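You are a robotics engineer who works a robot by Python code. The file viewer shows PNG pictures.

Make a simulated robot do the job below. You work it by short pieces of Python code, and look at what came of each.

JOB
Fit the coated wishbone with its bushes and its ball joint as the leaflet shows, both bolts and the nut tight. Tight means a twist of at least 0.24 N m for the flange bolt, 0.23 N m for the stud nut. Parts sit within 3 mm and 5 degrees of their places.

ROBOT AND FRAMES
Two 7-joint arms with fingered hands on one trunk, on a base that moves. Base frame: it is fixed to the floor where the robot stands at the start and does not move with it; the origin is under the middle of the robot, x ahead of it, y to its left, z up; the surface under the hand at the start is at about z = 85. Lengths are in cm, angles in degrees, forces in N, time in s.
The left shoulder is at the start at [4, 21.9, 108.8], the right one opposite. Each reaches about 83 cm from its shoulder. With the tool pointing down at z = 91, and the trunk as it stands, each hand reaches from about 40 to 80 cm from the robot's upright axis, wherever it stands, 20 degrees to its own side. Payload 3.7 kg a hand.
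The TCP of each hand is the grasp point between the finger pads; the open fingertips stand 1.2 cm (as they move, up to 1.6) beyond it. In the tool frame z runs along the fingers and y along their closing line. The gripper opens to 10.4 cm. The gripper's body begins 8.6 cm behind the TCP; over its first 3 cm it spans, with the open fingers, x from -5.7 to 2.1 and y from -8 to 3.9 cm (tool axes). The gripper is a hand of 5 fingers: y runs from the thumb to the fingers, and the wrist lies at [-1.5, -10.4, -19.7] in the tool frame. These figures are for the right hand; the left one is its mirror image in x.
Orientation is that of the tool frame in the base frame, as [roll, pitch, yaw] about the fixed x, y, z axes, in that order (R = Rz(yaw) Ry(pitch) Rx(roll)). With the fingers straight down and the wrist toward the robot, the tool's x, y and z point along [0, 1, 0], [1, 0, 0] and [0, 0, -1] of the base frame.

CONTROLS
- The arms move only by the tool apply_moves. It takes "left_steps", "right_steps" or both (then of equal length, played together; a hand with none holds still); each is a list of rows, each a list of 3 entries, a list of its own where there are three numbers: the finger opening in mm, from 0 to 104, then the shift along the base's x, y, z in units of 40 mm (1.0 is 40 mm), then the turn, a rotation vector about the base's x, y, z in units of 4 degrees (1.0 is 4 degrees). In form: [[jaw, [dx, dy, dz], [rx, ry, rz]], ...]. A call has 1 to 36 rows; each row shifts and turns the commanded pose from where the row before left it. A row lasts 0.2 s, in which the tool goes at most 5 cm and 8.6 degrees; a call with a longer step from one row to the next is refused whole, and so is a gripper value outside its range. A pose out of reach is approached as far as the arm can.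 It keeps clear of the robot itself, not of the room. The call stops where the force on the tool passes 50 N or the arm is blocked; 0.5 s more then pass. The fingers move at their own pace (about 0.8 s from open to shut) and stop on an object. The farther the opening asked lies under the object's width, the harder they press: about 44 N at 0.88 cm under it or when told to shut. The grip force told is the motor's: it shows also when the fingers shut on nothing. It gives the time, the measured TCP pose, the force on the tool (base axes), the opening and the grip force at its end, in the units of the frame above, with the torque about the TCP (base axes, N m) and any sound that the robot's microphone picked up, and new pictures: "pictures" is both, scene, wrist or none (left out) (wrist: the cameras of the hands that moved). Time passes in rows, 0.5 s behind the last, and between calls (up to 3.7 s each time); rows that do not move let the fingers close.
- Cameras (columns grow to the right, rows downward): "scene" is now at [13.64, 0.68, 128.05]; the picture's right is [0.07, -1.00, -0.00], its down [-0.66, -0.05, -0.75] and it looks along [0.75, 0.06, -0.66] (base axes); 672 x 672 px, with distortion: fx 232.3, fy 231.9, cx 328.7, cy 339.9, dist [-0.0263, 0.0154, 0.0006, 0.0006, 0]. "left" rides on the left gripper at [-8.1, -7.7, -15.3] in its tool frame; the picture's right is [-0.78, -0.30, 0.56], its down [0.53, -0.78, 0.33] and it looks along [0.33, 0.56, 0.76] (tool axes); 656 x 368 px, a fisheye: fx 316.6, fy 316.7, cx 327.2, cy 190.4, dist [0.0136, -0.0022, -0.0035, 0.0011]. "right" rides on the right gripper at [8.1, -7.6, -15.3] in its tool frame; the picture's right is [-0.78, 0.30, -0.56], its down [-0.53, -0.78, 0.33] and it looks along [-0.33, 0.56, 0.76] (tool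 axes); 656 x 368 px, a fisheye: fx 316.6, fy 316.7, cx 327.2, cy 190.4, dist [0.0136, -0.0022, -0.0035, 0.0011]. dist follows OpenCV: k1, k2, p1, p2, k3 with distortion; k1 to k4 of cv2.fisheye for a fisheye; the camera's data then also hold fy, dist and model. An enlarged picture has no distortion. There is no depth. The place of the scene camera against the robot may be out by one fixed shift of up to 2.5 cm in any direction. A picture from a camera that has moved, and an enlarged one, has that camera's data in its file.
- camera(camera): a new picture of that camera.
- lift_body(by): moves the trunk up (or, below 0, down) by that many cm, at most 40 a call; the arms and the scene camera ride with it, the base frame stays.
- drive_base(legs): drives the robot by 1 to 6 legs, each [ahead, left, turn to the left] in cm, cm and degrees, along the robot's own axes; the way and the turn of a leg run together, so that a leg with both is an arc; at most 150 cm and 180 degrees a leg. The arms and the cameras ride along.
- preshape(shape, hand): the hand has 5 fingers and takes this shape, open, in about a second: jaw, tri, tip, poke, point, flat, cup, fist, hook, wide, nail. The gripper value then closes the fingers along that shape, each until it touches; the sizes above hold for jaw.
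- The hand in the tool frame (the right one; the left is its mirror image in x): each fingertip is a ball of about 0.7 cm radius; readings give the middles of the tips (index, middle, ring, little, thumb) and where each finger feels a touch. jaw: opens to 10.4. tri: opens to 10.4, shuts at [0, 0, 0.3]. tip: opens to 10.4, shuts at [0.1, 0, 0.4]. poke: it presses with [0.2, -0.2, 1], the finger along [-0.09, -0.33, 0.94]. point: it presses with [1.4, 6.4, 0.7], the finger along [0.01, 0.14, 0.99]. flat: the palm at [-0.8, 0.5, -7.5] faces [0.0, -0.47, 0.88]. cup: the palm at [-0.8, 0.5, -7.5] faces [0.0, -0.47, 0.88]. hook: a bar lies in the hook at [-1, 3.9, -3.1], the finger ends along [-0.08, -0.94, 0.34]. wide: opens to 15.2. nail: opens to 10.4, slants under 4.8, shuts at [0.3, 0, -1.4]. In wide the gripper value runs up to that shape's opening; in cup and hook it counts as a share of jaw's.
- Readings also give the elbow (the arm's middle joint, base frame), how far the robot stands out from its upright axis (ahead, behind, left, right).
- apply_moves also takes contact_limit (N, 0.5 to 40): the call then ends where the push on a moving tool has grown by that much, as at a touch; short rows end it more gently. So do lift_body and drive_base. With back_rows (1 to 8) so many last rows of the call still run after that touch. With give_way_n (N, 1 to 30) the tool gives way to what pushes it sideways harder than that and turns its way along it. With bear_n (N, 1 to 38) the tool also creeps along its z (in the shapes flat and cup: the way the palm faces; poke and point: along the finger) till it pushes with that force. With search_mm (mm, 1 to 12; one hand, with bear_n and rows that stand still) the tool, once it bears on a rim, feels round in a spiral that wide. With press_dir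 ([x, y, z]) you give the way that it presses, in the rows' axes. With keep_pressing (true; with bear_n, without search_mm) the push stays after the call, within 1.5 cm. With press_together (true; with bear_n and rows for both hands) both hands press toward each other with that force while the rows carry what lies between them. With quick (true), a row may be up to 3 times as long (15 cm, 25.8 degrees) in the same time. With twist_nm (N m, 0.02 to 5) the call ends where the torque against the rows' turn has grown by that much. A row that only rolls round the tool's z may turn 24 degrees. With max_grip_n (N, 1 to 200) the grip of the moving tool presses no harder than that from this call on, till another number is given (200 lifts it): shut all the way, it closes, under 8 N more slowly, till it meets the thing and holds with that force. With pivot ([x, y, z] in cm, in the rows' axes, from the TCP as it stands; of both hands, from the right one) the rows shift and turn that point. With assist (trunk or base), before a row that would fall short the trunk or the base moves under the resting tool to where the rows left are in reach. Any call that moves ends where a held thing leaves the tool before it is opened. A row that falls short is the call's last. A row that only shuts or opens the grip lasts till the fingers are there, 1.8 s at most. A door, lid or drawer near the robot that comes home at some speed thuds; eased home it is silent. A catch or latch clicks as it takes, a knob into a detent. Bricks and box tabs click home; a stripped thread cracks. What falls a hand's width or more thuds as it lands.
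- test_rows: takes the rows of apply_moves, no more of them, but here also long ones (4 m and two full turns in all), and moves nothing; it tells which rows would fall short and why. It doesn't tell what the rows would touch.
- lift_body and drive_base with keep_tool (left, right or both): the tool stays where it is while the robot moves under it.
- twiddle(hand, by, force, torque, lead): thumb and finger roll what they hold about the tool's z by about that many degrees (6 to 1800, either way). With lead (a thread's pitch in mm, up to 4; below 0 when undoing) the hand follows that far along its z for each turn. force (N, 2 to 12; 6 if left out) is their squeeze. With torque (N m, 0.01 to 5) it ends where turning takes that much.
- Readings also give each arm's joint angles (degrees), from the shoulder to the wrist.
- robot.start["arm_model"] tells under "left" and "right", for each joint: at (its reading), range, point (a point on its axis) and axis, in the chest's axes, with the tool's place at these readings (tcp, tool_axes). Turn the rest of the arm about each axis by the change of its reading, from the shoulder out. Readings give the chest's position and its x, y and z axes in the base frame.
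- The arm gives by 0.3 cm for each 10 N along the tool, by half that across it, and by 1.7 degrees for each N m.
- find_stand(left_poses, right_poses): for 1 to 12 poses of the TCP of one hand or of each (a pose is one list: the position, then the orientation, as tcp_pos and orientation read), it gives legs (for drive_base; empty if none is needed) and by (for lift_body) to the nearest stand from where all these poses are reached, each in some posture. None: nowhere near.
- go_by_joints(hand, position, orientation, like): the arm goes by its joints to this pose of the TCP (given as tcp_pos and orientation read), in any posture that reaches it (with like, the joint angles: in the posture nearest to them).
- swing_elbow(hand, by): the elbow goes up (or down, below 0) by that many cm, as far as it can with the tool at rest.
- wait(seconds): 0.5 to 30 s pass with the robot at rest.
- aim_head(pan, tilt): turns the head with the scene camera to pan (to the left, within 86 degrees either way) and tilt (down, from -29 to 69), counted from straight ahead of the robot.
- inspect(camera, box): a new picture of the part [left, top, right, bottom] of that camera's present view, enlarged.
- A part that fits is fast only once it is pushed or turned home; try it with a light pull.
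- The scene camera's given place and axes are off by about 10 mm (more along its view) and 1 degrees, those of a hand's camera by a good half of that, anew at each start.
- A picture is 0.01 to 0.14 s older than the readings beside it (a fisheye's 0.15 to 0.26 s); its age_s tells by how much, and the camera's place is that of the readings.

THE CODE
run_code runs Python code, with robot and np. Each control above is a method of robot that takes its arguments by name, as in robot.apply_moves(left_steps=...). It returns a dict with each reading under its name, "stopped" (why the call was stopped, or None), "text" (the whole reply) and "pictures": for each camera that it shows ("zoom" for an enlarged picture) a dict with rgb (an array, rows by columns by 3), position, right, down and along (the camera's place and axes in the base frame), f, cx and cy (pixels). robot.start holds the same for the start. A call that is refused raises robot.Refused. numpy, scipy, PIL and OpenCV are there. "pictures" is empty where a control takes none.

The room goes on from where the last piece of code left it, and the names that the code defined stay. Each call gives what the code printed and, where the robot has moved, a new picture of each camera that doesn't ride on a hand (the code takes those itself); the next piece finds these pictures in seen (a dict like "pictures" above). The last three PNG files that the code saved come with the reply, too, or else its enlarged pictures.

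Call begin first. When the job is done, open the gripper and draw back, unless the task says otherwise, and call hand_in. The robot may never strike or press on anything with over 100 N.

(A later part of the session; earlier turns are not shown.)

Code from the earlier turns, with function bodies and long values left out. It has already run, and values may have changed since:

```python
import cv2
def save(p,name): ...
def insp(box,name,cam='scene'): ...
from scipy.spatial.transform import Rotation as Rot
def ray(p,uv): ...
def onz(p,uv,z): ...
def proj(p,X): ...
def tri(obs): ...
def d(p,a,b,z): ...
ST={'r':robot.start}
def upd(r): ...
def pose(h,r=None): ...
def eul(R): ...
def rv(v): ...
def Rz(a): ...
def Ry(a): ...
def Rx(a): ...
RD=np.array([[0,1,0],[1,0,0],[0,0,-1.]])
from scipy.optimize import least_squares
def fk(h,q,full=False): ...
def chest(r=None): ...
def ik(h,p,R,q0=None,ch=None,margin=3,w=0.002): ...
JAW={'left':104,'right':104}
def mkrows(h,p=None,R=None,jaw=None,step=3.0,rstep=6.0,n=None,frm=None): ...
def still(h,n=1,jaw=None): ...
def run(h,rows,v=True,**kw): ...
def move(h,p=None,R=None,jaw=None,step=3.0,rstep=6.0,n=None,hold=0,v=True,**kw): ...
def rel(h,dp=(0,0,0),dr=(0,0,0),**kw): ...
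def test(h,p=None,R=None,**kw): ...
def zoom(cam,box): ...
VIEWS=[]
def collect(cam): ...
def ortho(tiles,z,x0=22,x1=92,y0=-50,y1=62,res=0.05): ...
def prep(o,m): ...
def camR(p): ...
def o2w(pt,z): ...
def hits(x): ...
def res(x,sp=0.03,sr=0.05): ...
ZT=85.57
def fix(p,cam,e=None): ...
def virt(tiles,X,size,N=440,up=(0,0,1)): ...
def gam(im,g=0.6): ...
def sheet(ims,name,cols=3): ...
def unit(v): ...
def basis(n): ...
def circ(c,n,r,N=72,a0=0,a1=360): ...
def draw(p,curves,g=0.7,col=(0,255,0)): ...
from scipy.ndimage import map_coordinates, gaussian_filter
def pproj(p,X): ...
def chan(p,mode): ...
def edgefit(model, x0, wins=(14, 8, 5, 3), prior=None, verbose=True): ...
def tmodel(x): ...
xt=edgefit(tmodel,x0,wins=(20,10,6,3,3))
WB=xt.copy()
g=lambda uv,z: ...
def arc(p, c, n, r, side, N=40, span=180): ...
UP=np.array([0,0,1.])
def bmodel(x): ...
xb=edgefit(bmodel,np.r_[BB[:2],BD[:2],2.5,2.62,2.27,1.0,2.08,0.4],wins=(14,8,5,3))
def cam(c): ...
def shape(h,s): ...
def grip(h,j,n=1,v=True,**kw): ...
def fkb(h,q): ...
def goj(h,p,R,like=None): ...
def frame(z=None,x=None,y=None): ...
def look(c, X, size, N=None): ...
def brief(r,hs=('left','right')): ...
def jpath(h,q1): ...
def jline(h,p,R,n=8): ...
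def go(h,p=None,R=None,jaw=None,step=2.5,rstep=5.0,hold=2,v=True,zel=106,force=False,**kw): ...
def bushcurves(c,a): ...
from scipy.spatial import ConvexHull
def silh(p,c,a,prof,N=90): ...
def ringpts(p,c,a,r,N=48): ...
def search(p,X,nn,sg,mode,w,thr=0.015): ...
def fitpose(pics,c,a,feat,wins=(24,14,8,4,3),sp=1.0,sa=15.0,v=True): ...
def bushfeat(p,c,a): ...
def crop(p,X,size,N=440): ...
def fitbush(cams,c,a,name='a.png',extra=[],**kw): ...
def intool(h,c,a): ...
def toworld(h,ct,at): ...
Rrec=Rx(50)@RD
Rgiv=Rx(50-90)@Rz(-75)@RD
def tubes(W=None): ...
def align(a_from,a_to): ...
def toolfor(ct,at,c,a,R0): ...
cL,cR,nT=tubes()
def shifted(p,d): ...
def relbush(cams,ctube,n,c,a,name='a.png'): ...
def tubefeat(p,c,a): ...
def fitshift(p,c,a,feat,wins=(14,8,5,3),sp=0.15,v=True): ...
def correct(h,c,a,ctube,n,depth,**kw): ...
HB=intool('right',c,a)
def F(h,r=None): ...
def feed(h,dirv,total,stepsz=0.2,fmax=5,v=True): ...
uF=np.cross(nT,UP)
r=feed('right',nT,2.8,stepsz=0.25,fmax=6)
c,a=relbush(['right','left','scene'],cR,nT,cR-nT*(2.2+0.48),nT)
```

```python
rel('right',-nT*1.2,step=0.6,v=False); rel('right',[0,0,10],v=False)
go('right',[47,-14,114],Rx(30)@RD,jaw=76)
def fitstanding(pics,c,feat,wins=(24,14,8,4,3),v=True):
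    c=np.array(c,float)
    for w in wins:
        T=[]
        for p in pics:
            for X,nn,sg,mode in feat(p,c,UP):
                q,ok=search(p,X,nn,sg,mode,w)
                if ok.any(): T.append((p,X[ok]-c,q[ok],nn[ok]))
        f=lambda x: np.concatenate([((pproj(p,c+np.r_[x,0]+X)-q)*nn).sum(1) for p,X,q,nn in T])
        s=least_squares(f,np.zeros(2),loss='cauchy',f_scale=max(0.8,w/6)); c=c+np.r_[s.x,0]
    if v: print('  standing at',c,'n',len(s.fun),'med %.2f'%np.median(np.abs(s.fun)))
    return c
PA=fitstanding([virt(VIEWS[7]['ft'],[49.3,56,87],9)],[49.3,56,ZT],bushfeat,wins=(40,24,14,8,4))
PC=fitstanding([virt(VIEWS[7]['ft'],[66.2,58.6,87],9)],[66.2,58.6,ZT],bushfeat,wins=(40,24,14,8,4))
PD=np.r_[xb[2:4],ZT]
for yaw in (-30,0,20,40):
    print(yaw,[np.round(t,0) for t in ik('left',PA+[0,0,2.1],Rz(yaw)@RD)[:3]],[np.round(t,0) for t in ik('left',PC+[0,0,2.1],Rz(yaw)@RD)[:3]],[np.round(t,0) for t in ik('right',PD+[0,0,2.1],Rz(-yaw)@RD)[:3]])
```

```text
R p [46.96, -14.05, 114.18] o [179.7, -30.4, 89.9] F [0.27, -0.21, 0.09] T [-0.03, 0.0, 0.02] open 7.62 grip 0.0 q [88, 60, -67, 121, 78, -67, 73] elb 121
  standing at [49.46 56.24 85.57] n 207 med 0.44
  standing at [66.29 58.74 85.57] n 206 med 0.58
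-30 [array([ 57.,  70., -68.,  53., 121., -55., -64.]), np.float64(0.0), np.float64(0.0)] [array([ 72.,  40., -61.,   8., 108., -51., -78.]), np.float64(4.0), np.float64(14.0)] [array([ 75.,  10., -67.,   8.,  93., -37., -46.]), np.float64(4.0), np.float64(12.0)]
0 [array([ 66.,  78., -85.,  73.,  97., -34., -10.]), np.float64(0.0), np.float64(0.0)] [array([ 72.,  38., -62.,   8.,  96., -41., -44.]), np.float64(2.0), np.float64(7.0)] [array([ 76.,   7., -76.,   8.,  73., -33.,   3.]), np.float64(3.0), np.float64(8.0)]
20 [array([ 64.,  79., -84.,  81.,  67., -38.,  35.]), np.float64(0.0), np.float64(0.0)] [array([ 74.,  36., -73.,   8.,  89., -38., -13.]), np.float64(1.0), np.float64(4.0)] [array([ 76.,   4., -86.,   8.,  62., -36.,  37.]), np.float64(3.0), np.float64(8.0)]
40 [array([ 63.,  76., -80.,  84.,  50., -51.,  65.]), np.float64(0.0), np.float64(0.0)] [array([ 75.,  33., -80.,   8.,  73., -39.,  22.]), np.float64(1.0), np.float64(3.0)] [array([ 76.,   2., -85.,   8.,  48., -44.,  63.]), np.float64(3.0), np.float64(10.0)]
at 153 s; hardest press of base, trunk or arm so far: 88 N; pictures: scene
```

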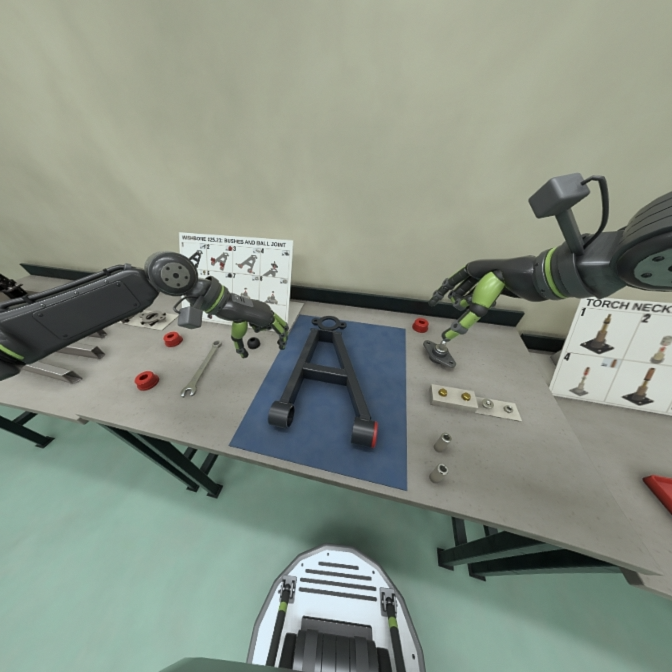

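```python
def fine(h,p,R,tol=0.08,tries=3,**kw):
    for i in range(tries):
        p0,R0=pose(h)
        if np.linalg.norm(p0-p)<tol and np.degrees(np.linalg.norm(Rot.from_matrix(R@R0.T).as_rotvec()))<0.6: break
        r=move(h,p,R,step=1.0,hold=3,v=False,**kw)
        if r.get('stopped'): break
    return ST['r']
def pickbush(h,P,R,name='a.png'):
    if ST['r'][h+'_shape']!='tri': shape(h,'tri')
    go(h,P+[0,0,12],R,jaw=72,v=False)
    move(h,P+[0,0,5.5],R,step=1.5,hold=2,v=False,contact_limit=5)
    pic=crop(look(h,P+[0,0,1.3],9),P+[0,0,1.3],9); P=fitstanding([pic],P,bushfeat); im=draw(pic,[f[0] for f in bushfeat(pic,P,UP)])
    fine(h,P+[0,0,4.5],R,tol=0.12,tries=1)
    r=move(h,P+[0,0,2.15],R,step=0.8,hold=2,contact_limit=5)
    assert not r.get('stopped')
    grip(h,30,max_grip_n=15,v=False)
    r=rel(h,[0,0,9],step=1.5,hold=2)
    c,a=toworld(h,np.array([0,-0.08,2.15]),np.array([0,0,-1.]))
    pic=crop(look(h,c+a*1.3,9),c+a*1.3,9); c,a=fitpose([pic],c,a,bushfeat,sp=0.1)
    sheet([im,draw(pic,[f[0] for f in bushfeat(pic,c,a)])],name,2)
    print('in tool',intool(h,c,a)); return intool(h,c,a)
go('left',[48,35,104],Rz(-15)@RD,v=False)
HB=pickbush('left',PA,Rz(15)@RD)
```

```text
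standing at [49.41 56.37 85.57] n 220 med 1.24
L p [49.33, 56.36, 87.62] o [-179.7, -0.5, 105.3] F [-0.15, -0.25, 0.15] T [-0.02, -0.01, -0.01] open 7.24 grip 0.1 q [62, 79, -82, 79, 73, -36, 25] elb 118
L p [49.28, 56.38, 96.65] o [-179.7, -0.5, 105.3] F [-0.28, 0.17, -0.09] T [0.02, -0.04, -0.02] open 3.63 grip 14.8 q [70, 83, -75, 84, 75, -50, 21] elb 119
   left_touch : [[-0.79, 1.98, 0.43], [0.7, 2.04, 0.37], None, None, [-0.15, -2.45, 0.3]]
  fit n 203 med px 0.69 c [49.21 56.26 94.76] a [-0.021, -0.03, 0.999]
in tool (array([-0.11, -0.09,  1.89]), array([-0.01, -0.03, -1.  ]))
at 170 s; hardest press of base, trunk or arm so far: 88 N; pictures: scene, a.png
```

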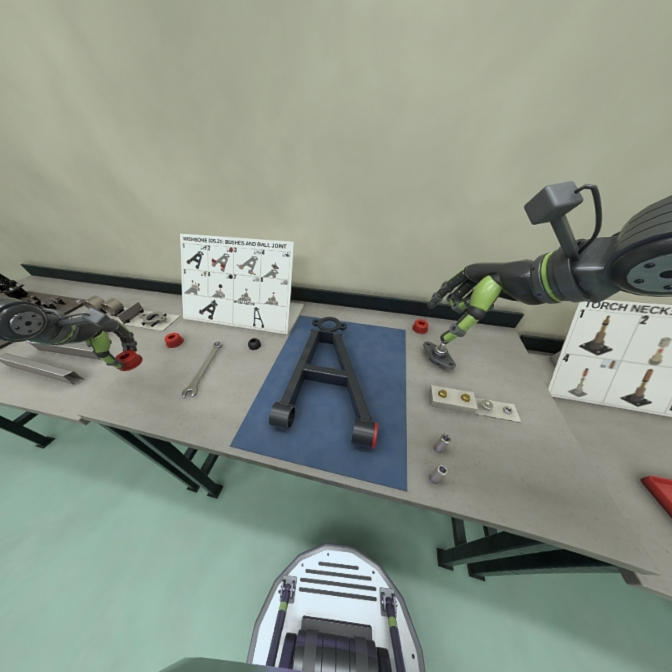

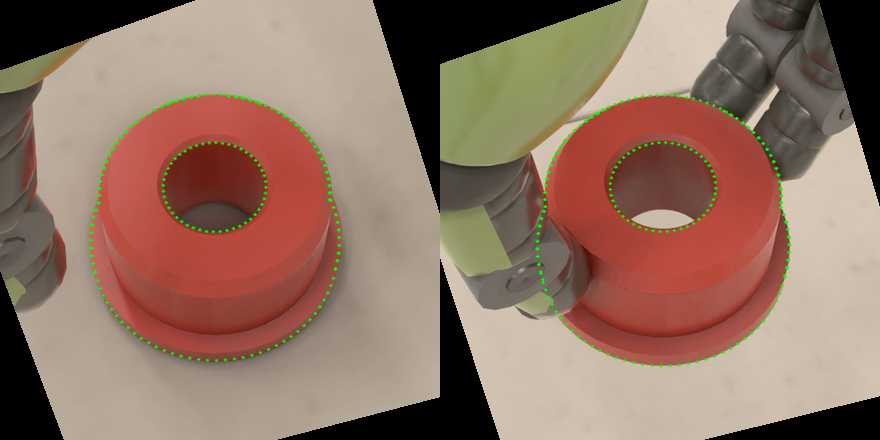

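```python
MIR=np.diag([1,-1,1.])
def mirR(R): return MIR@R@np.diag([-1,1,1.])
def handover(g,rc,HBg,HP):
    m=(g=='right'); Rr=mirR(Rrec) if m else Rrec; Rg=mirR(Rgiv) if m else Rgiv; sx=-1 if m else 1
    if ST['r'][rc+'_shape']!='tip': shape(rc,'tip')
    go(g,HP,Rg,v=False)
    c,a=toworld(g,*HBg); want=np.array([-0.7*sx,0,0.36])
    Rr=align(Rr[:,0]*sx,a)@Rr; tgt=c-Rr@want
    go(rc,tgt-Rr[:,2]*10,Rr,jaw=76,v=False)
    r=move(rc,tgt-Rr[:,2]*2.5,Rr,step=1.5,hold=2,contact_limit=4,v=False); assert not r.get('stopped')
    c,a=fitbush([rc],*toworld(g,*HBg),name='b.png',sp=0.2); print('  seen in receiver',intool(rc,c,a))
    tgt=c-Rr@(want-np.array([0,0.05,0.08]))
    r=move(rc,tgt,Rr,step=0.8,hold=2,contact_limit=3,v=False); assert not r.get('stopped')
    fine(rc,tgt,Rr,tol=0.12,tries=2,contact_limit=3)
    grip(rc,58,v=False); r=grip(rc,30,max_grip_n=16,v=False); print('  receiver',r[rc+'_opening'],r.get(rc+'_touch'),r[rc+'_fingertips'])
    t=r[rc+'_touch']; assert t[0] is not None and t[4] is not None and 3.4<r[rc+'_opening']<5.4
    grip(g,66,v=False)
    p,R=pose(g); move(g,p-R[:,2]*7,R,step=1.2,hold=2,contact_limit=4,v=False)
    c,a=fitbush([rc],c,a,name='c.png',sp=0.2); print('  held',intool(rc,c,a)); brief(ST['r'],rc)
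    return intool(rc,c,a)
go('left',[48,28,108],Rz(-40)@RD,v=False)
HB=handover('left','right',(np.array([0,-0.08,2.05]),unit([-0.01,-0.02,-1])),np.array([48,3,112.]))
```

```text
fit n 149 med px 1.06 c [ 48.08   1.74 108.92] a [-0.004, 0.652, 0.758]
  seen in receiver (array([-1.54,  0.45,  3.96]), array([ 1.  ,  0.02, -0.  ]))
STOPPED: stopped in row 6 (right hand): the force on the tool changed by as much as was asked; the commanded pose now lies on the row's line, as far along as the tool got
R p [48.06, 1.75, 110.31] o [178.6, -49.1, 91.8] F [-0.1, -1.9, 0.0] T [0.06, -0.01, -0.02] open 7.63 grip 0.1 q [76, 42, -70, 120, 53, -54, 99] elb 115
   left_touch : [[-0.8, 1.84, 0.42], [0.85, 1.84, 0.43], None, None, [-0.14, -2.59, 0.23]]
   right_touch : [None, [-0.44, 0.41, -2.41], None, None, None]
Traceback (most recent call last):
  File "code43", line 23, in <module>
    HB=handover('left','right',(np.array([0,-0.08,2.05]),unit([-0.01,-0.02,-1])),np.array([48,3,112.]))
  File "code43", line 14, in handover
    r=move(rc,tgt,Rr,step=0.8,hold=2,contact_limit=3,v=False); assert not r.get('stopped')
                                                                      ^^^^^^^^^^^^^^^^^^^^
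AssertionError
at 186 s; hardest press of base, trunk or arm so far: 88 N; pictures: scene, b.png
```

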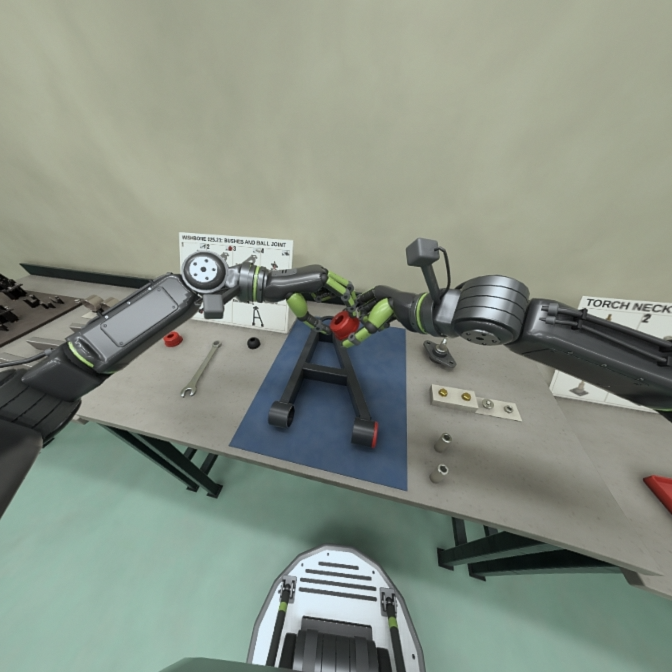

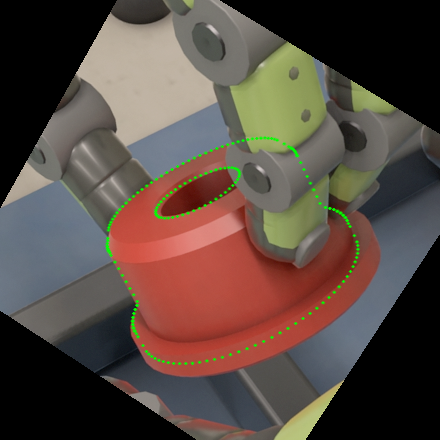

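```python
p,R=pose('right'); move('right',p-R[:,2]*2.5+R[:,0]*0.5,R,step=0.8,hold=2)
def coarse(p,c,a,feat,w=44):
    # best sideways shift of the whole outline
    T=feat(p,c,a); S=np.arange(-w,w+1,2.0); DU,DV=np.meshgrid(S,S); sc=np.zeros(DU.shape)
    for X,nn,sg,mode in T:
        if len(X)==0: continue
        g=gaussian_filter(chan(p,mode),1.5); gy,gx=np.gradient(g); uv=pproj(p,X)
        U=uv[:,0,None,None]+DU; V=uv[:,1,None,None]+DV
        e=map_coordinates(gx,[V,U],order=1)*nn[:,0,None,None]+map_coordinates(gy,[V,U],order=1)*nn[:,1,None,None]
        e=np.abs(e) if sg==0 else e*sg
        sc+=np.clip(e,-0.01,0.05).sum(0)
    k=np.unravel_index(sc.argmax(),sc.shape); dist=(c-p['position'])@p['along']
    return (DU[k]*p['right']+DV[k]*p['down'])*dist/p['f']
def fit1(p,c,a,feat,sd=0.03,sa=3.0,wins=(8,5,3,3),w=44,v=True):
    c=np.array(c,float); a=unit(a); c0,a0=c.copy(),a.copy(); al=unit(c-p['position'])
    c=c+coarse(p,c,a,feat,w)
    for w_ in wins:
        T=[]
        for X,nn,sg,mode in feat(p,c,a):
            if len(X)==0: continue
            q,ok=search(p,X,nn,sg,mode,w_)
            if ok.any(): T.append((X[ok]-c,q[ok],nn[ok]))
        u1,u2=basis(a)
        def f(x):
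            R=rv(x[3]*u1+x[4]*u2)
            return np.concatenate([np.sign(r_:=((pproj(p,c+x[:3]+X@R.T)-q)*nn).sum(1))*np.sqrt(np.log1p(r_**2/2)*2) for X,q,nn in T]+[[(c+x[:3]-c0)@al/sd],np.degrees(R@a-a0)/sa])
        s=least_squares(f,np.zeros(5)); c=c+s.x[:3]; a=rv(s.x[3]*u1+s.x[4]*u2)@a
    if v: print('  fit1 n',len(s.fun),'med %.2f'%np.median(np.abs(s.fun)),'moved',c-c0,'tilt %.1f'%np.degrees(np.linalg.norm(a-a0)))
    return c,a
def seebush(k,c,a,**kw):
    pic=crop(look(k,c+a*1.3,11),c+a*1.3,9); c,a=fit1(pic,c,a,bushfeat,**kw); return c,a,draw(pic,[f[0] for f in bushfeat(pic,c,a)])
HBg=(np.array([0,-0.08,2.05]),unit([-0.01,-0.02,-1])); ims=[]
for k in ('left','right','scene'):
    c,a,im=seebush(k,*toworld('left',*HBg)); ims.append(im); print(k,intool('left',c,a),intool('right',c,a))
sheet(ims,'a.png')
```

```text
R p [48.06, 0.06, 112.37] o [178.6, -49.1, 91.8] F [-0.13, 0.23, -0.1] T [-0.03, 0.04, -0.02] open 7.63 grip 0.1 q [78, 44, -68, 120, 58, -54, 97] elb 116
   left_touch : [[-0.78, 1.9, 0.37], [0.78, 1.91, 0.35], None, None, [-0.05, -2.41, 0.36]]
  fit1 n 199 med 0.47 moved [-0.22 -0.06  0.02] tilt 0.9
left (array([-0.22, -0.08,  2.07]), array([-0.03, -0.02, -1.  ])) (array([-0.48, -0.49,  2.46]), array([ 1.  , -0.01, -0.  ]))
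  fit1 n 157 med 0.49 moved [-0.18 -0.48 -0.17] tilt 3.0
right (array([-0.24,  0.12,  2.48]), array([-0.01,  0.03, -1.  ])) (array([-0.9 , -0.46,  2.26]), array([ 1.  ,  0.02, -0.05]))
  fit1 n 195 med 0.70 moved [-0.15 -0.3  -0.08] tilt 1.9
scene (array([-0.19,  0.06,  2.3 ]), array([-0.02,  0.01, -1.  ])) (array([-0.72, -0.43,  2.34]), array([ 1.  ,  0.  , -0.03]))
at 187 s; hardest press of base, trunk or arm so far: 88 N; pictures: scene, a.png
```

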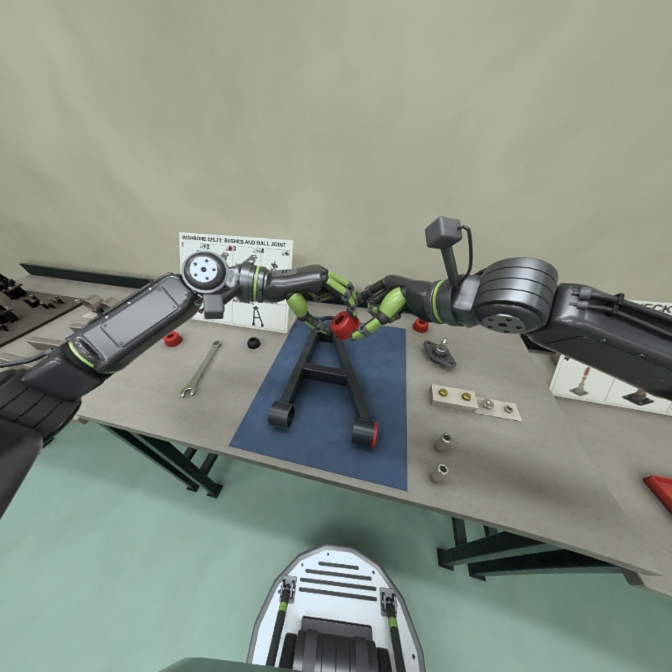

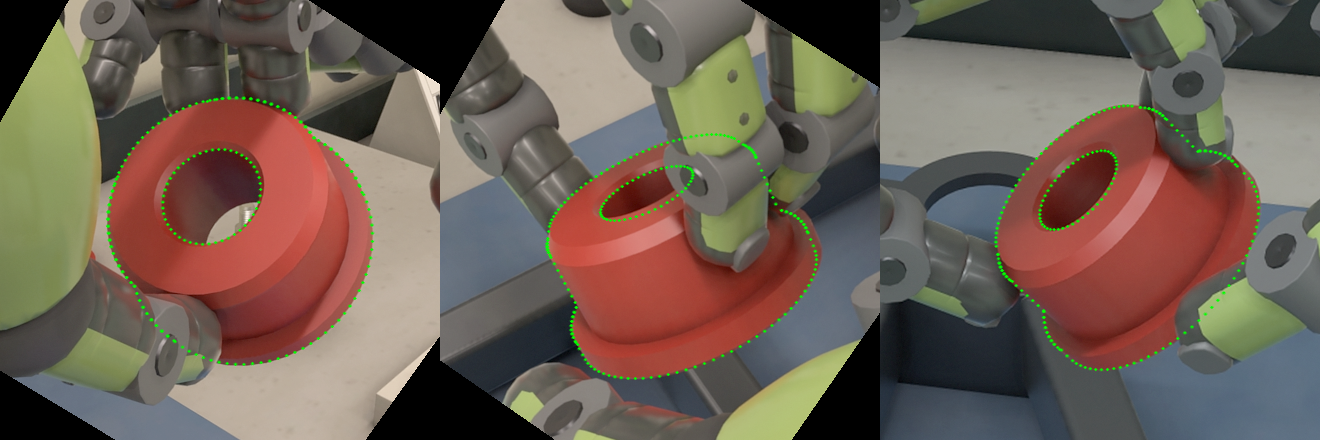

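```python
def handover1(g,rc,HBg,HP):
    m=(g=='right'); Rr=mirR(Rrec) if m else Rrec; Rg=mirR(Rgiv) if m else Rgiv; sx=-1 if m else 1
    if ST['r'][rc+'_shape']!='tip': shape(rc,'tip')
    go(g,HP,Rg,v=False)
    c,a=toworld(g,*HBg); want=np.array([-0.7*sx,0,0.36])
    Rr=align(Rr[:,0]*sx,a)@Rr; tgt=c-Rr@want
    go(rc,tgt-Rr[:,2]*10,Rr,jaw=76,v=False)
    r=move(rc,tgt-Rr[:,2]*2.5,Rr,step=1.5,hold=2,contact_limit=4,v=False); assert not r.get('stopped')
def handover2(g,rc,HBg):
    sx=-1 if g=='right' else 1; want=np.array([-0.7*sx,0,0.40]); Rr=pose(rc)[1]
    c0,a0=toworld(g,*HBg); c,a,im1=seebush(rc,c0,a0); print('  seen in receiver',intool(rc,c,a)); assert np.linalg.norm(c-c0)<0.9
    tgt=c-Rr@want
    r=move(rc,tgt,Rr,step=0.8,hold=2,contact_limit=3,v=False); assert not r.get('stopped')
    fine(rc,tgt,Rr,tol=0.12,tries=2,contact_limit=3)
    grip(rc,58,v=False); r=grip(rc,30,max_grip_n=16,v=False); print('  receiver',r[rc+'_opening'],r.get(rc+'_touch'),r[rc+'_fingertips'])
    t=r[rc+'_touch']; assert t[0] is not None and t[4] is not None and 3.4<r[rc+'_opening']<5.4
    grip(g,66,v=False)
    p,R=pose(g); move(g,p-R[:,2]*7,R,step=1.2,hold=2,contact_limit=4,v=False)
    c,a,im2=seebush(rc,c,a,sd=0.1,sa=10); print('  held',intool(rc,c,a)); brief(ST['r'],rc); sheet([im1,im2],'b.png',2)
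    return intool(rc,c,a)
HB=handover2('left','right',HBg)
```

```text
fit1 n 155 med 0.50 moved [-0.18 -0.48 -0.16] tilt 2.9
  seen in receiver (array([-0.9 , -0.46,  2.25]), array([ 1.  ,  0.02, -0.05]))
  receiver 3.76 [[0.01, 2.29, 0.48], None, None, None, [-0.03, -2.28, 0.33]] [[0.01, 2.62, 0.36], [-0.97, -0.25, -5.79], [-2.44, -0.64, -6.37], [-3.61, -0.75, -6.9], [0.03, -2.91, 0.42]]
  fit1 n 188 med 0.50 moved [-0.31 -0.    0.2 ] tilt 3.6
  held (array([-0.76, -0.33,  0.39]), array([1.  , 0.04, 0.01]))
R p [47.62, 1.38, 111.25] o [178.6, -49.1, 91.8] F [-0.38, -0.27, 0.09] T [-0.03, 0.02, 0.02] open 3.88 grip 7.6 q [76, 42, -69, 121, 54, -55, 99] elb 115
   right_touch : [[0.08, 2.07, 0.44], None, None, None, [-0.05, -2.41, 0.25]]
at 198 s; hardest press of base, trunk or arm so far: 88 N; pictures: scene, b.png
```

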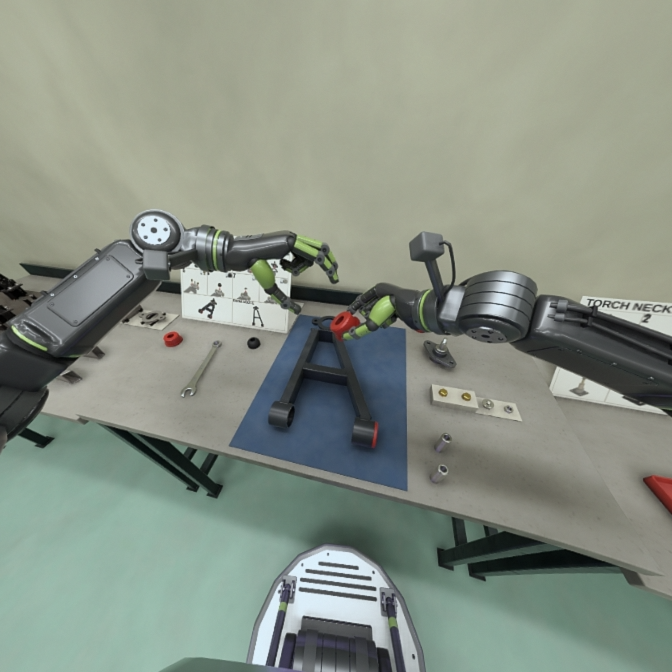

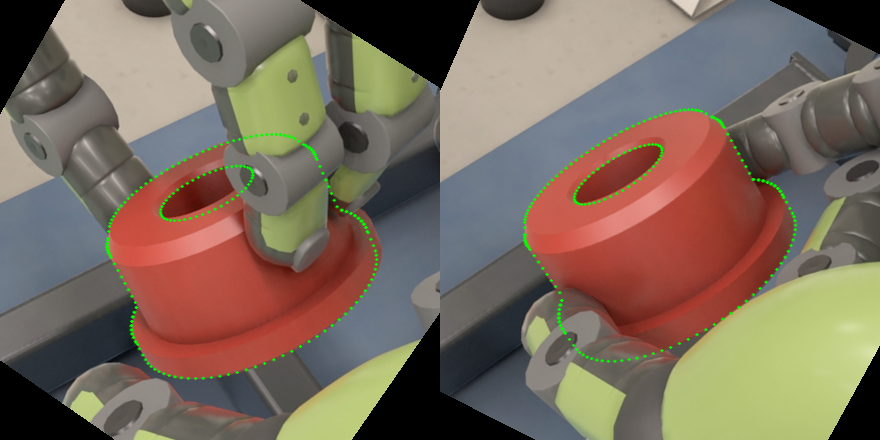

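```python
RC,_=tri([(VIEWS[3]['ff'],(440,419-368)),(VIEWS[9]['ff'],(786-656,35)),(VIEWS[12]['ff'],(210,847-736))]); print(RC,_)
VG=[virt(VIEWS[i]['ft'],RC,14) for i in (0,3,4,7,9,12)]
def rmodel(x):
    c=x[:3]; n=Rz(x[3])@np.array([0,1.,0]); a=Rz(x[3])@Ry(x[7])@UP; out=[]
    for p in VG:
        out.append((p,circ(c,a,x[4],60),0,'g'))
        for s in (1,-1): out.append((p,circ(c+s*n*x[5],a,x[6],30),1,'g'))
    return out
x0=np.r_[RC+[0,0,0.2],-8.4,2.1,4.45,0.5,0]
M=rmodel(x0); sheet([draw(p,[m[1] for m in M if m[0] is p],g=0.5) for p in VG],'a.png')
```

```text
[73.15  7.01 90.81] [0.18 0.04 0.17]
at 198 s; hardest press of base, trunk or arm so far: 88 N; pictures: a.png
```

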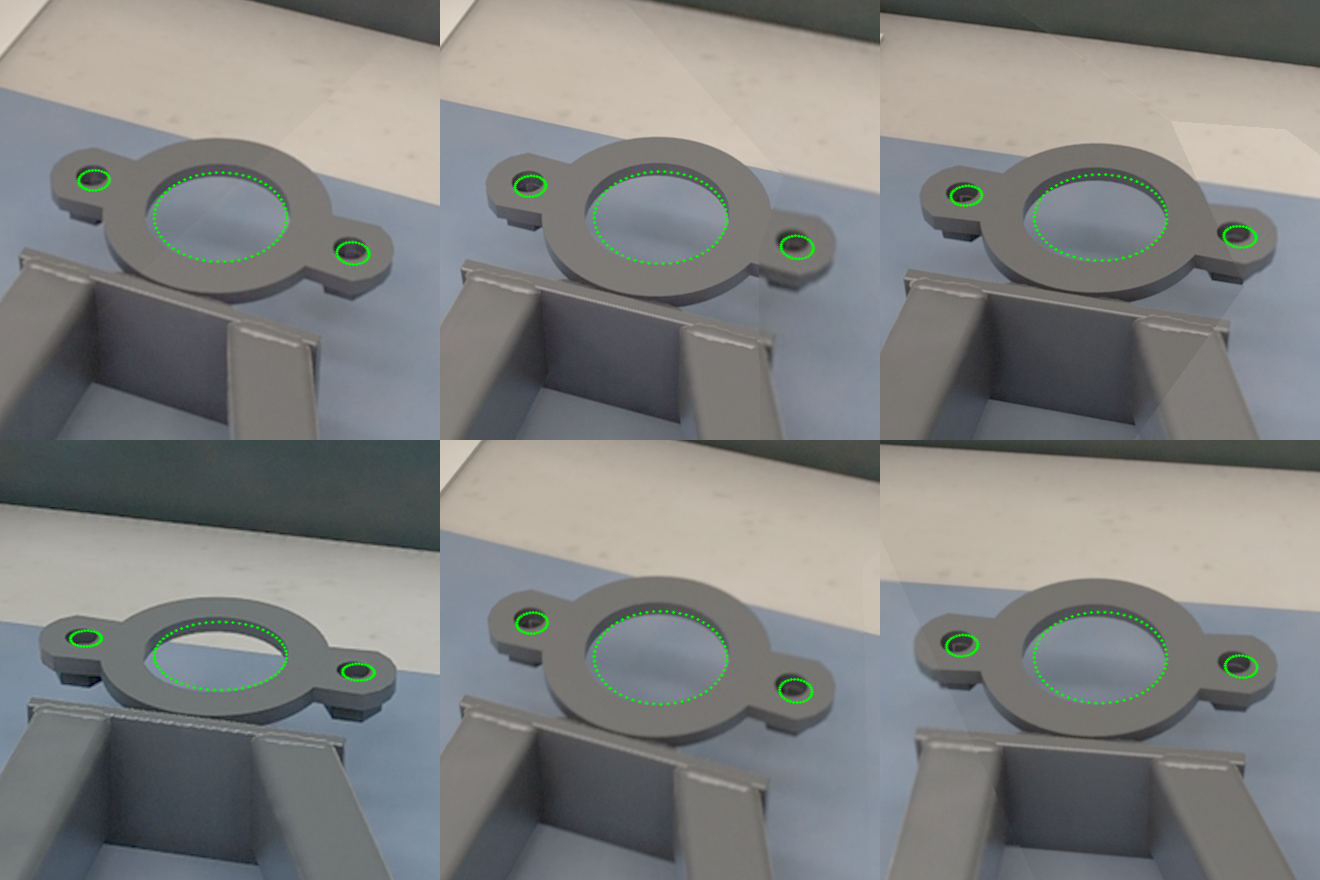

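```python
def rmodel(x):
    c=x[:3]; n=Rz(x[3])@np.array([0,1.,0]); a=Rz(x[3])@Ry(x[7])@UP; out=[]
    for p in VG:
        out.append((p,arc(p,c,a,x[4],1,span=150),1,'g')); out.append((p,arc(p,c,a,x[4],-1,span=150),-1,'g')); out.append((p,arc(p,c,a,x[8],1,span=100),1,'g'))
        for s in (1,-1): out.append((p,circ(c+s*n*x[5],a,x[6],30),1,'g'))
    return out
xr=edgefit(rmodel,np.r_[RC+[0.05,0.1,0.25],-8.4,2.25,4.45,0.55,0,3.6],wins=(7,5,3,3))
RL=Rz(-xt[3])@(xr[:3]-xt[:3]); print('ring in wishbone frame',RL)
def ringfeat(p,c,n):
    out=[]
    for s in (1,-1): out.append(ringpts(p,c+s*n*xr[5],UP,xr[6],24)+(1,'g'))
    X,nn=ringpts(p,c,UP,xr[4],60); out.append((X,nn,0,'g'))
    X,nn=ringpts(p,c,UP,xr[8],80); k=((X-c)@unit(np.cross(n,UP)))>1.8; out.append((X[k],nn[k],0,'g'))
    return out
def ring(W=None):
    W=WB if W is None else W; return W[:3]+Rz(W[3])@RL
def trackW(k='scene',name='b.png',use=(0,1,2),wins=(16,8,4,3)):
    global WB
    full=cam(k); cL,cR,n=tubes(); cs=[cL,cR,ring()]
    pics=[crop(look(k,cs[i],14,full),cs[i],13) for i in use]; W=WB.copy()
    def feats(W):
        cL,cR,n=tubes(W); return [(ringfeat(p,ring(W),n) if i==2 else tubefeat(p,[cL,cR][i],n)) for p,i in zip(pics,use)]
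    for w in wins:
        T=[]
        for p,fs in zip(pics,feats(W)):
            for X,nn,sg,mode in fs:
                q,ok=search(p,X,nn,sg,mode,w,thr=0.008); T.append((p,X[ok]-W[:3],q[ok],nn[ok]))
        f=lambda x: np.concatenate([((pproj(p,W[:3]+[x[0],x[1],0]+X@Rz(x[2]).T)-q)*nn).sum(1) for p,X,q,nn in T])
        s=least_squares(f,np.zeros(3),loss='cauchy',f_scale=max(0.8,w/6)); W[[0,1,3]]+=s.x
    print('  wishbone',W[:4],'change',(W-WB)[[0,1,3]],'med %.2f'%np.median(np.abs(s.fun))); WB=W
    if name: sheet([draw(p,[f[0] for f in fs]) for p,fs in zip(pics,feats(W))],name,len(pics))
go('left',[52,41,103],Rz(-55)@RD,v=False)
go('right',[46,-12,110],Rx(15)@RD,v=False)
trackW()
cL,cR,nT=tubes()
p,R=toolfor(*HB,cL-nT*(2.2+2.65+1.3),nT,Rz(WB[3])@RD)
print(jline('right',p+[0,0,8],R,4).round(0))
```

```text
fit [73.52, 7.2, 90.84, -8.39, 2.33, 4.47, 0.51, 0.1, 3.66] n 1073 med px 0.25
ring in wishbone frame [33.03 -3.49  2.23]
  wishbone [41.41 15.52 88.61 -8.47] change [ 0.06  0.05 -0.09] med 0.62
[[  89.   40.  -79.  125.   59.  -86.   89.    0.    0.  121.]
 [  88.   26.  -85.  121.   54.  -92.   99.    0.    0.  120.]
 [  87.   12.  -90.  114.   50.  -97.  105.    0.    0.  119.]
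 [  85.   -1.  -94.  103.   49. -100.  109.    0.    0.  118.]]
at 206 s; hardest press of base, trunk or arm so far: 88 N; pictures: scene, b.png
```

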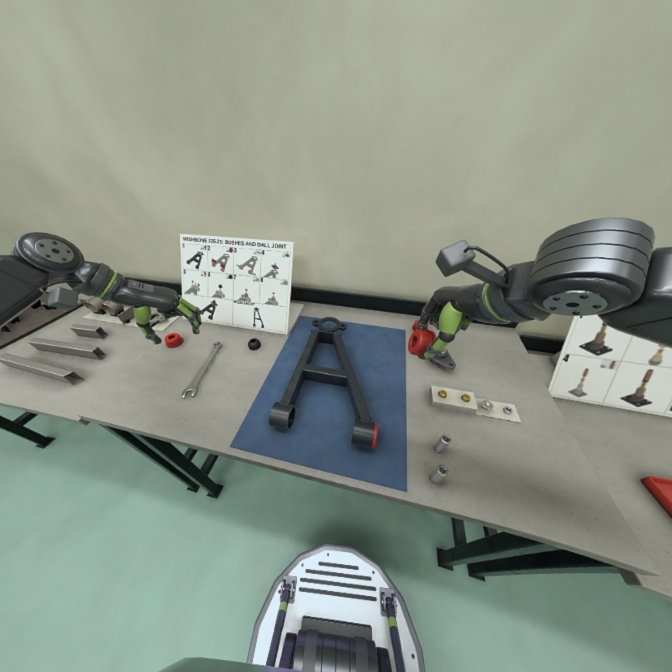

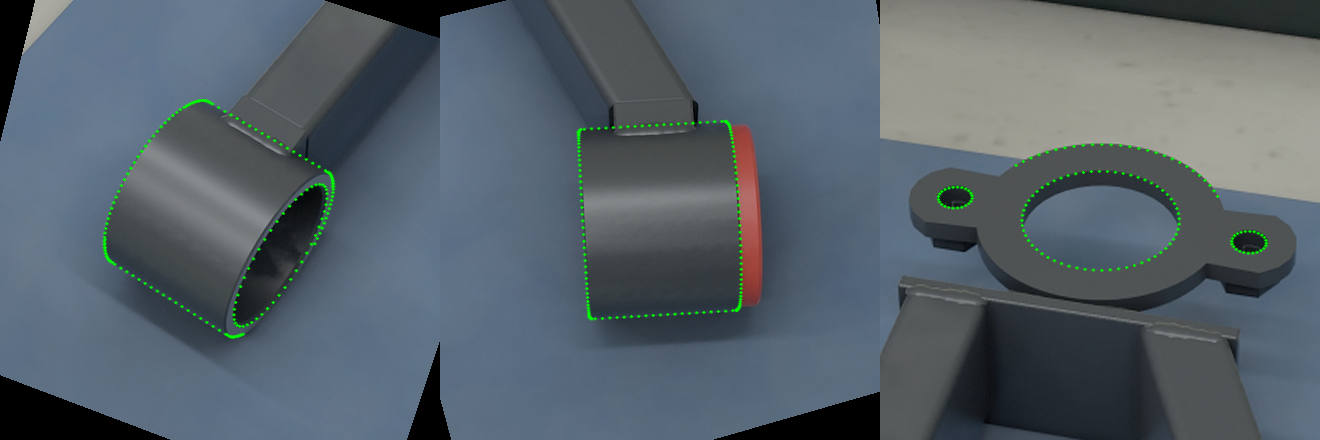

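```python
print(test('right',p+[0,0,8],R).split('\n')[0])
go('right',p+[0,0,8],R)
move('right',p,R,step=1.5,hold=2,contact_limit=4)
def relbush(cams,ctube,n,c,a,name='a.png'):
    mid=(ctube+c+a*1.3)/2
    pics=[fitshift(crop(look(k,mid,13),mid,13,560),ctube,n,tubefeat) for k in cams]
    c=c+coarse(pics[0],c,a,bushfeat,30)
    c,a=fitpose(pics,c,a,bushfeat,wins=(14,8,5,3,3),sp=0.3,sa=5)
    sheet([cv2.resize(draw(p,[f[0] for f in bushfeat(p,c,a)+tubefeat(p,ctube,n)]),(440,440),interpolation=cv2.INTER_AREA) for p in pics],name,len(pics))
    s=np.sign(a@n); e=c+a*2.65-(ctube-n*s*2.2); u=np.cross(n,UP)
    print('  tip offset: fwd %.2f up %.2f depth %.2f | axis dev fwd %.1f up %.1f deg'%(e@u,e[2],e@n*s,np.degrees(a@u),np.degrees(a[2])))
    return c,a
c,a=relbush(['right','left','scene'],cL,nT,*toworld('right',*HB)); print(intool('right',c,a))
```

```text
every row is in reach
R p [40.99, 10.21, 96.96] o [179.9, -1.1, 83.3] F [0.34, 0.52, -0.61] T [0.01, 0.03, -0.01] open 3.88 grip 7.1 q [84, -1, -93, 104, 48, -101, 108] elb 118
   right_touch : [[0.03, 2.13, 0.34], None, None, None, [-0.16, -2.33, 0.32]]
R p [40.86, 10.26, 88.98] o [179.8, -0.6, 83.4] F [0.15, 0.21, -0.48] T [-0.02, 0.0, -0.01] open 3.99 grip 7.7 q [76, -1, -101, 100, 40, -95, 111] elb 113
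   right_touch : [[-0.04, 2.06, 0.41], None, None, None, [0.01, -2.44, 0.27]]
  shift [ 0.11 -0.29  0.11] n 151 med 0.66
  shift [ 0.1  -0.07  0.06] n 217 med 0.47
  shift [-0.1  -0.07 -0.07] n 54 med 1.31
  fit n 274 med px 0.69 c [40.59  9.35 88.91] a [0.163, 0.986, 0.016]
  tip offset: fwd 0.14 up 0.34 depth -1.38 | axis dev fwd 0.9 up 0.9 deg
(array([-0.94, -0.17,  0.06]), array([ 1.  ,  0.05, -0.  ]))
at 214 s; hardest press of base, trunk or arm so far: 88 N; pictures: scene, a.png
```

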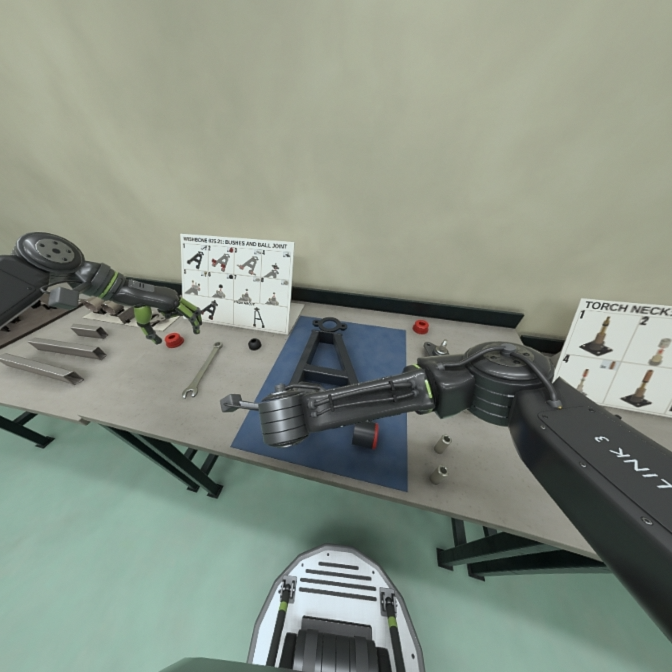

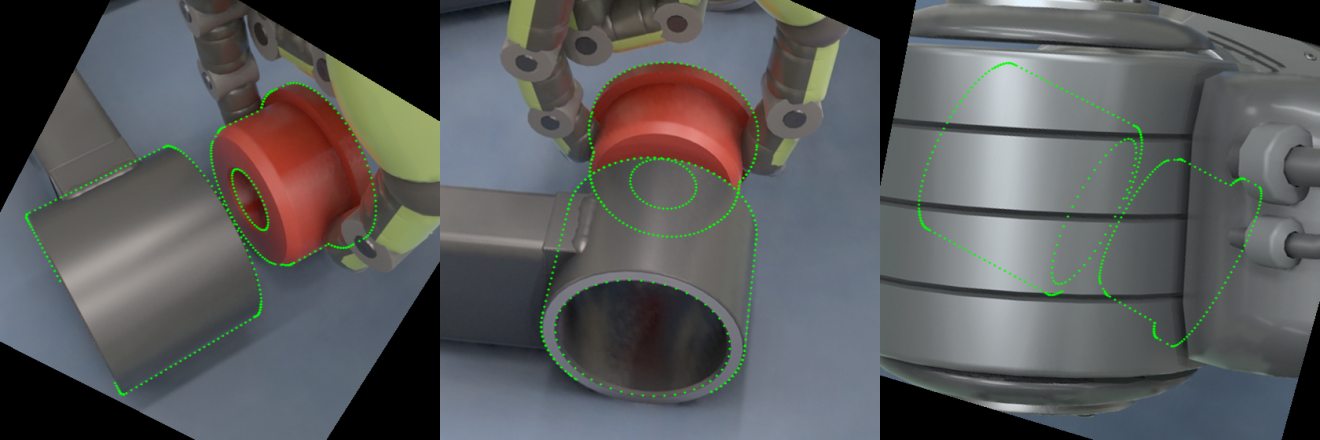

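```python
HB=intool('right',c,a)
correct('right',c,a,cL,nT,-0.5)
c,a=relbush(['right','left'],cL,nT,*toworld('right',*HB)); print(intool('right',c,a))
```

```text
R p [40.99, 10.97, 88.51] o [179.9, 0.3, 84.7] F [0.51, 0.12, -0.36] T [0.02, 0.01, -0.04] open 3.99 grip 7.1 q [74, -3, -99, 97, 37, -96, 107] elb 112
   right_touch : [[-0.04, 2.16, 0.45], None, None, None, [-0.02, -2.48, 0.3]]
  shift [ 0.13 -0.17  0.11] n 137 med 1.14
  shift [ 0.11 -0.07  0.07] n 217 med 0.52
  fit n 221 med px 1.31 c [40.61  9.89 88.68] a [0.178, 0.972, -0.153]
  tip offset: fwd 0.13 up -0.34 depth -0.87 | axis dev fwd 1.9 up -8.8 deg
(array([-1.11, -0.28, -0.16]), array([0.99, 0.09, 0.15]))
at 215 s; hardest press of base, trunk or arm so far: 88 N; pictures: scene, a.png
```

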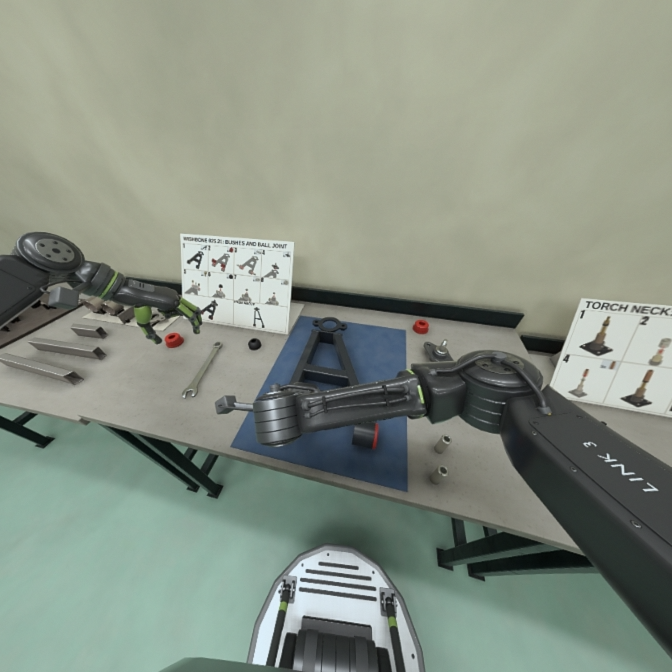

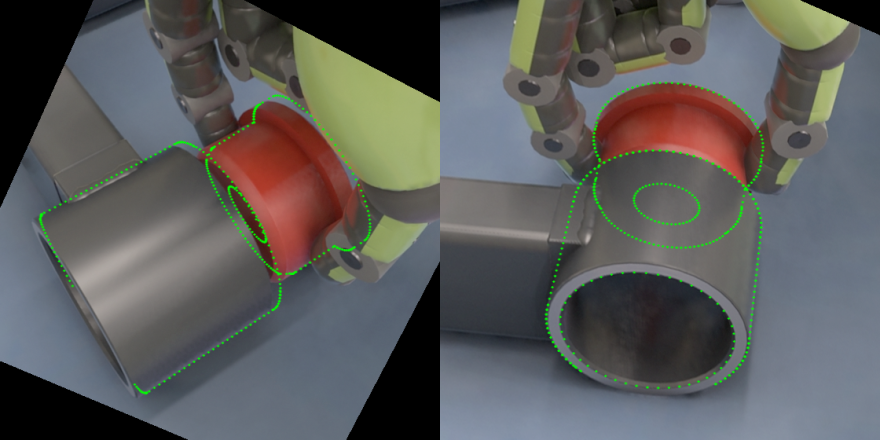

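```python
def hull2d(p,c,a,h0,h1,r): return ConvexHull(pproj(p,np.vstack([circ(c+a*h0,a,r,48),circ(c+a*h1,a,r,48)]))).equations
def outside(p,X,eq,m=8): return (pproj(p,X)@eq[:,:2].T+eq[:,2]).max(1)>m
def fitshift(p,c,a,feat,wins=(7,5,3),w0=30,v=True):
    d=-coarse(p,c,a,feat,w0); al=unit(c-p['position']); u1,u2=basis(al)
    for w in wins:
        T=[]
        for X,nn,sg,mode in feat(shifted(p,d),c,a):
            if len(X)==0: continue
            q,ok=search(shifted(p,d),X,nn,sg,mode,w,thr=0.008); T.append((X[ok],q[ok],nn[ok]))
        g=lambda e: np.concatenate([((pproj(shifted(p,e[0]*u1+e[1]*u2),X)-q)*nn).sum(1) for X,q,nn in T])
        s=least_squares(g,[d@u1,d@u2],loss='cauchy',f_scale=max(0.8,w/6)); d=s.x[0]*u1+s.x[1]*u2
    if v: print('  shift',d,'n',len(s.fun),'med %.2f'%np.median(np.abs(s.fun)))
    return shifted(p,d)
def masked(feat,ctube,n,s,L=2.2):
    def f(p,c,a):
        if (p['position']-(ctube-n*s*L))@(n*s)<0: return feat(p,c,a)
        eq=hull2d(p,ctube,n,-L,L,2.8); out=[]
        for X,nn,sg,mode in feat(p,c,a):
            k=outside(p,X,eq); out.append((X[k],nn[k],sg,mode))
        return out
    return f
def relbush(cams,ctube,n,c,a,name='a.png',sa=1.5):
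    mid=(ctube+c+a*1.3)/2; s=np.sign(a@n); bf=masked(bushfeat,ctube,n,s)
    pics=[fitshift(crop(look(k,mid,13),mid,13,560),ctube,n,tubefeat) for k in cams]
    c=c+coarse(pics[0],c,a,bf,24)
    c,a=fitpose(pics,c,a,bf,wins=(14,8,5,3,3),sp=0.3,sa=sa)
    sheet([cv2.resize(draw(p,[f[0] for f in bf(p,c,a)+tubefeat(p,ctube,n) if len(f[0])]),(440,440),interpolation=cv2.INTER_AREA) for p in pics],name,len(pics))
    e=c+a*2.65-(ctube-n*s*2.2); u=np.cross(n,UP)
    print('  tip offset: fwd %.2f up %.2f depth %.2f | axis dev fwd %.1f up %.1f deg'%(e@u,e[2],e@n*s,np.degrees(a@u),np.degrees(a[2])))
    return c,a
c,a=relbush(['right','left'],cL,nT,*toworld('right',*HB)); print(intool('right',c,a))
```

```text
shift [ 0.07 -0.42  0.16] n 151 med 0.56
  shift [ 0.11 -0.07  0.07] n 215 med 0.51
  fit n 146 med px 0.93 c [40.71 10.26 88.56] a [0.117, 0.992, 0.049]
  tip offset: fwd 0.00 up 0.08 depth -0.47 | axis dev fwd -1.7 up 2.8 deg
(array([-0.74, -0.21, -0.04]), array([ 1.  ,  0.02, -0.05]))
at 215 s; hardest press of base, trunk or arm so far: 88 N; pictures: a.png
```

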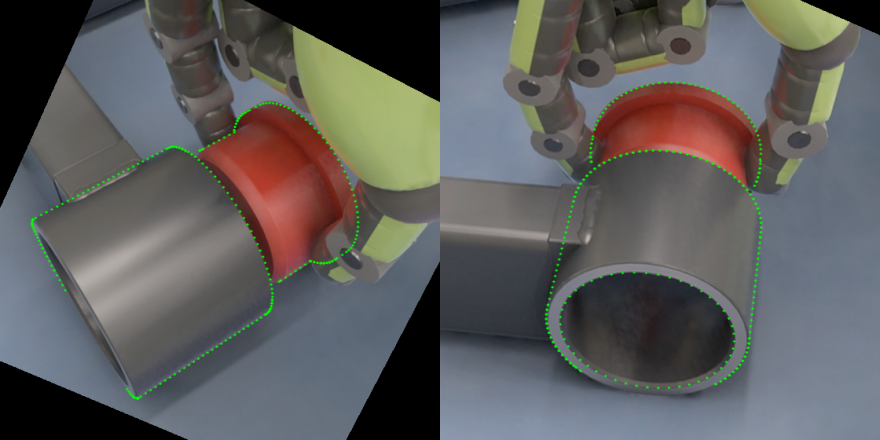

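```python
r=feed('right',nT,1.8,fmax=2.5)
c,a=relbush(['right','left'],cL,nT,*toworld('right',*HB)); print(intool('right',c,a))
```

```text
d 0.22 (-0.09 0.14) F -0.1 (-0.0 0.1) T [0.02, 0.02, 0.0] grip 7.1 3.97 []
  d 0.60 (-0.16 0.02) F 0.3 (-0.1 -0.1) T [-0.01, 0.03, 0.03] grip 7.0 3.97 []
  d 0.70 (-0.17 0.01) F -0.3 (-0.2 -0.4) T [-0.01, -0.02, 0.02] grip 7.4 3.97 []
  d 0.95 (-0.12 -0.09) F -0.3 (0.1 0.1) T [0.0, -0.01, -0.02] grip 7.0 3.97 []
  d 1.03 (-0.05 -0.01) F -1.6 (0.2 0.7) T [0.0, 0.02, -0.01] grip 7.6 3.97 []
  d 1.37 (-0.14 0.11) F -1.1 (0.2 0.5) T [-0.01, 0.05, 0.02] grip 6.9 3.97 []
  d 1.38 (-0.02 0.14) F -3.3 (-0.6 2.6) T [-0.01, -0.03, 0.03] grip 16.3 3.87 []
  shift [ 0.12 -0.24  0.15] n 204 med 0.62
  shift [ 0.09 -0.08  0.08] n 217 med 0.59
  fit n 108 med px 0.24 c [40.88 11.26 88.84] a [0.077, 0.981, -0.181]
  tip offset: fwd -0.08 up -0.25 depth 0.51 | axis dev fwd -3.9 up -10.3 deg
(array([-1.1 , -0.19, -0.18]), array([ 0.98, -0.01,  0.17]))
at 221 s; hardest press of base, trunk or arm so far: 88 N; pictures: scene, a.png
```

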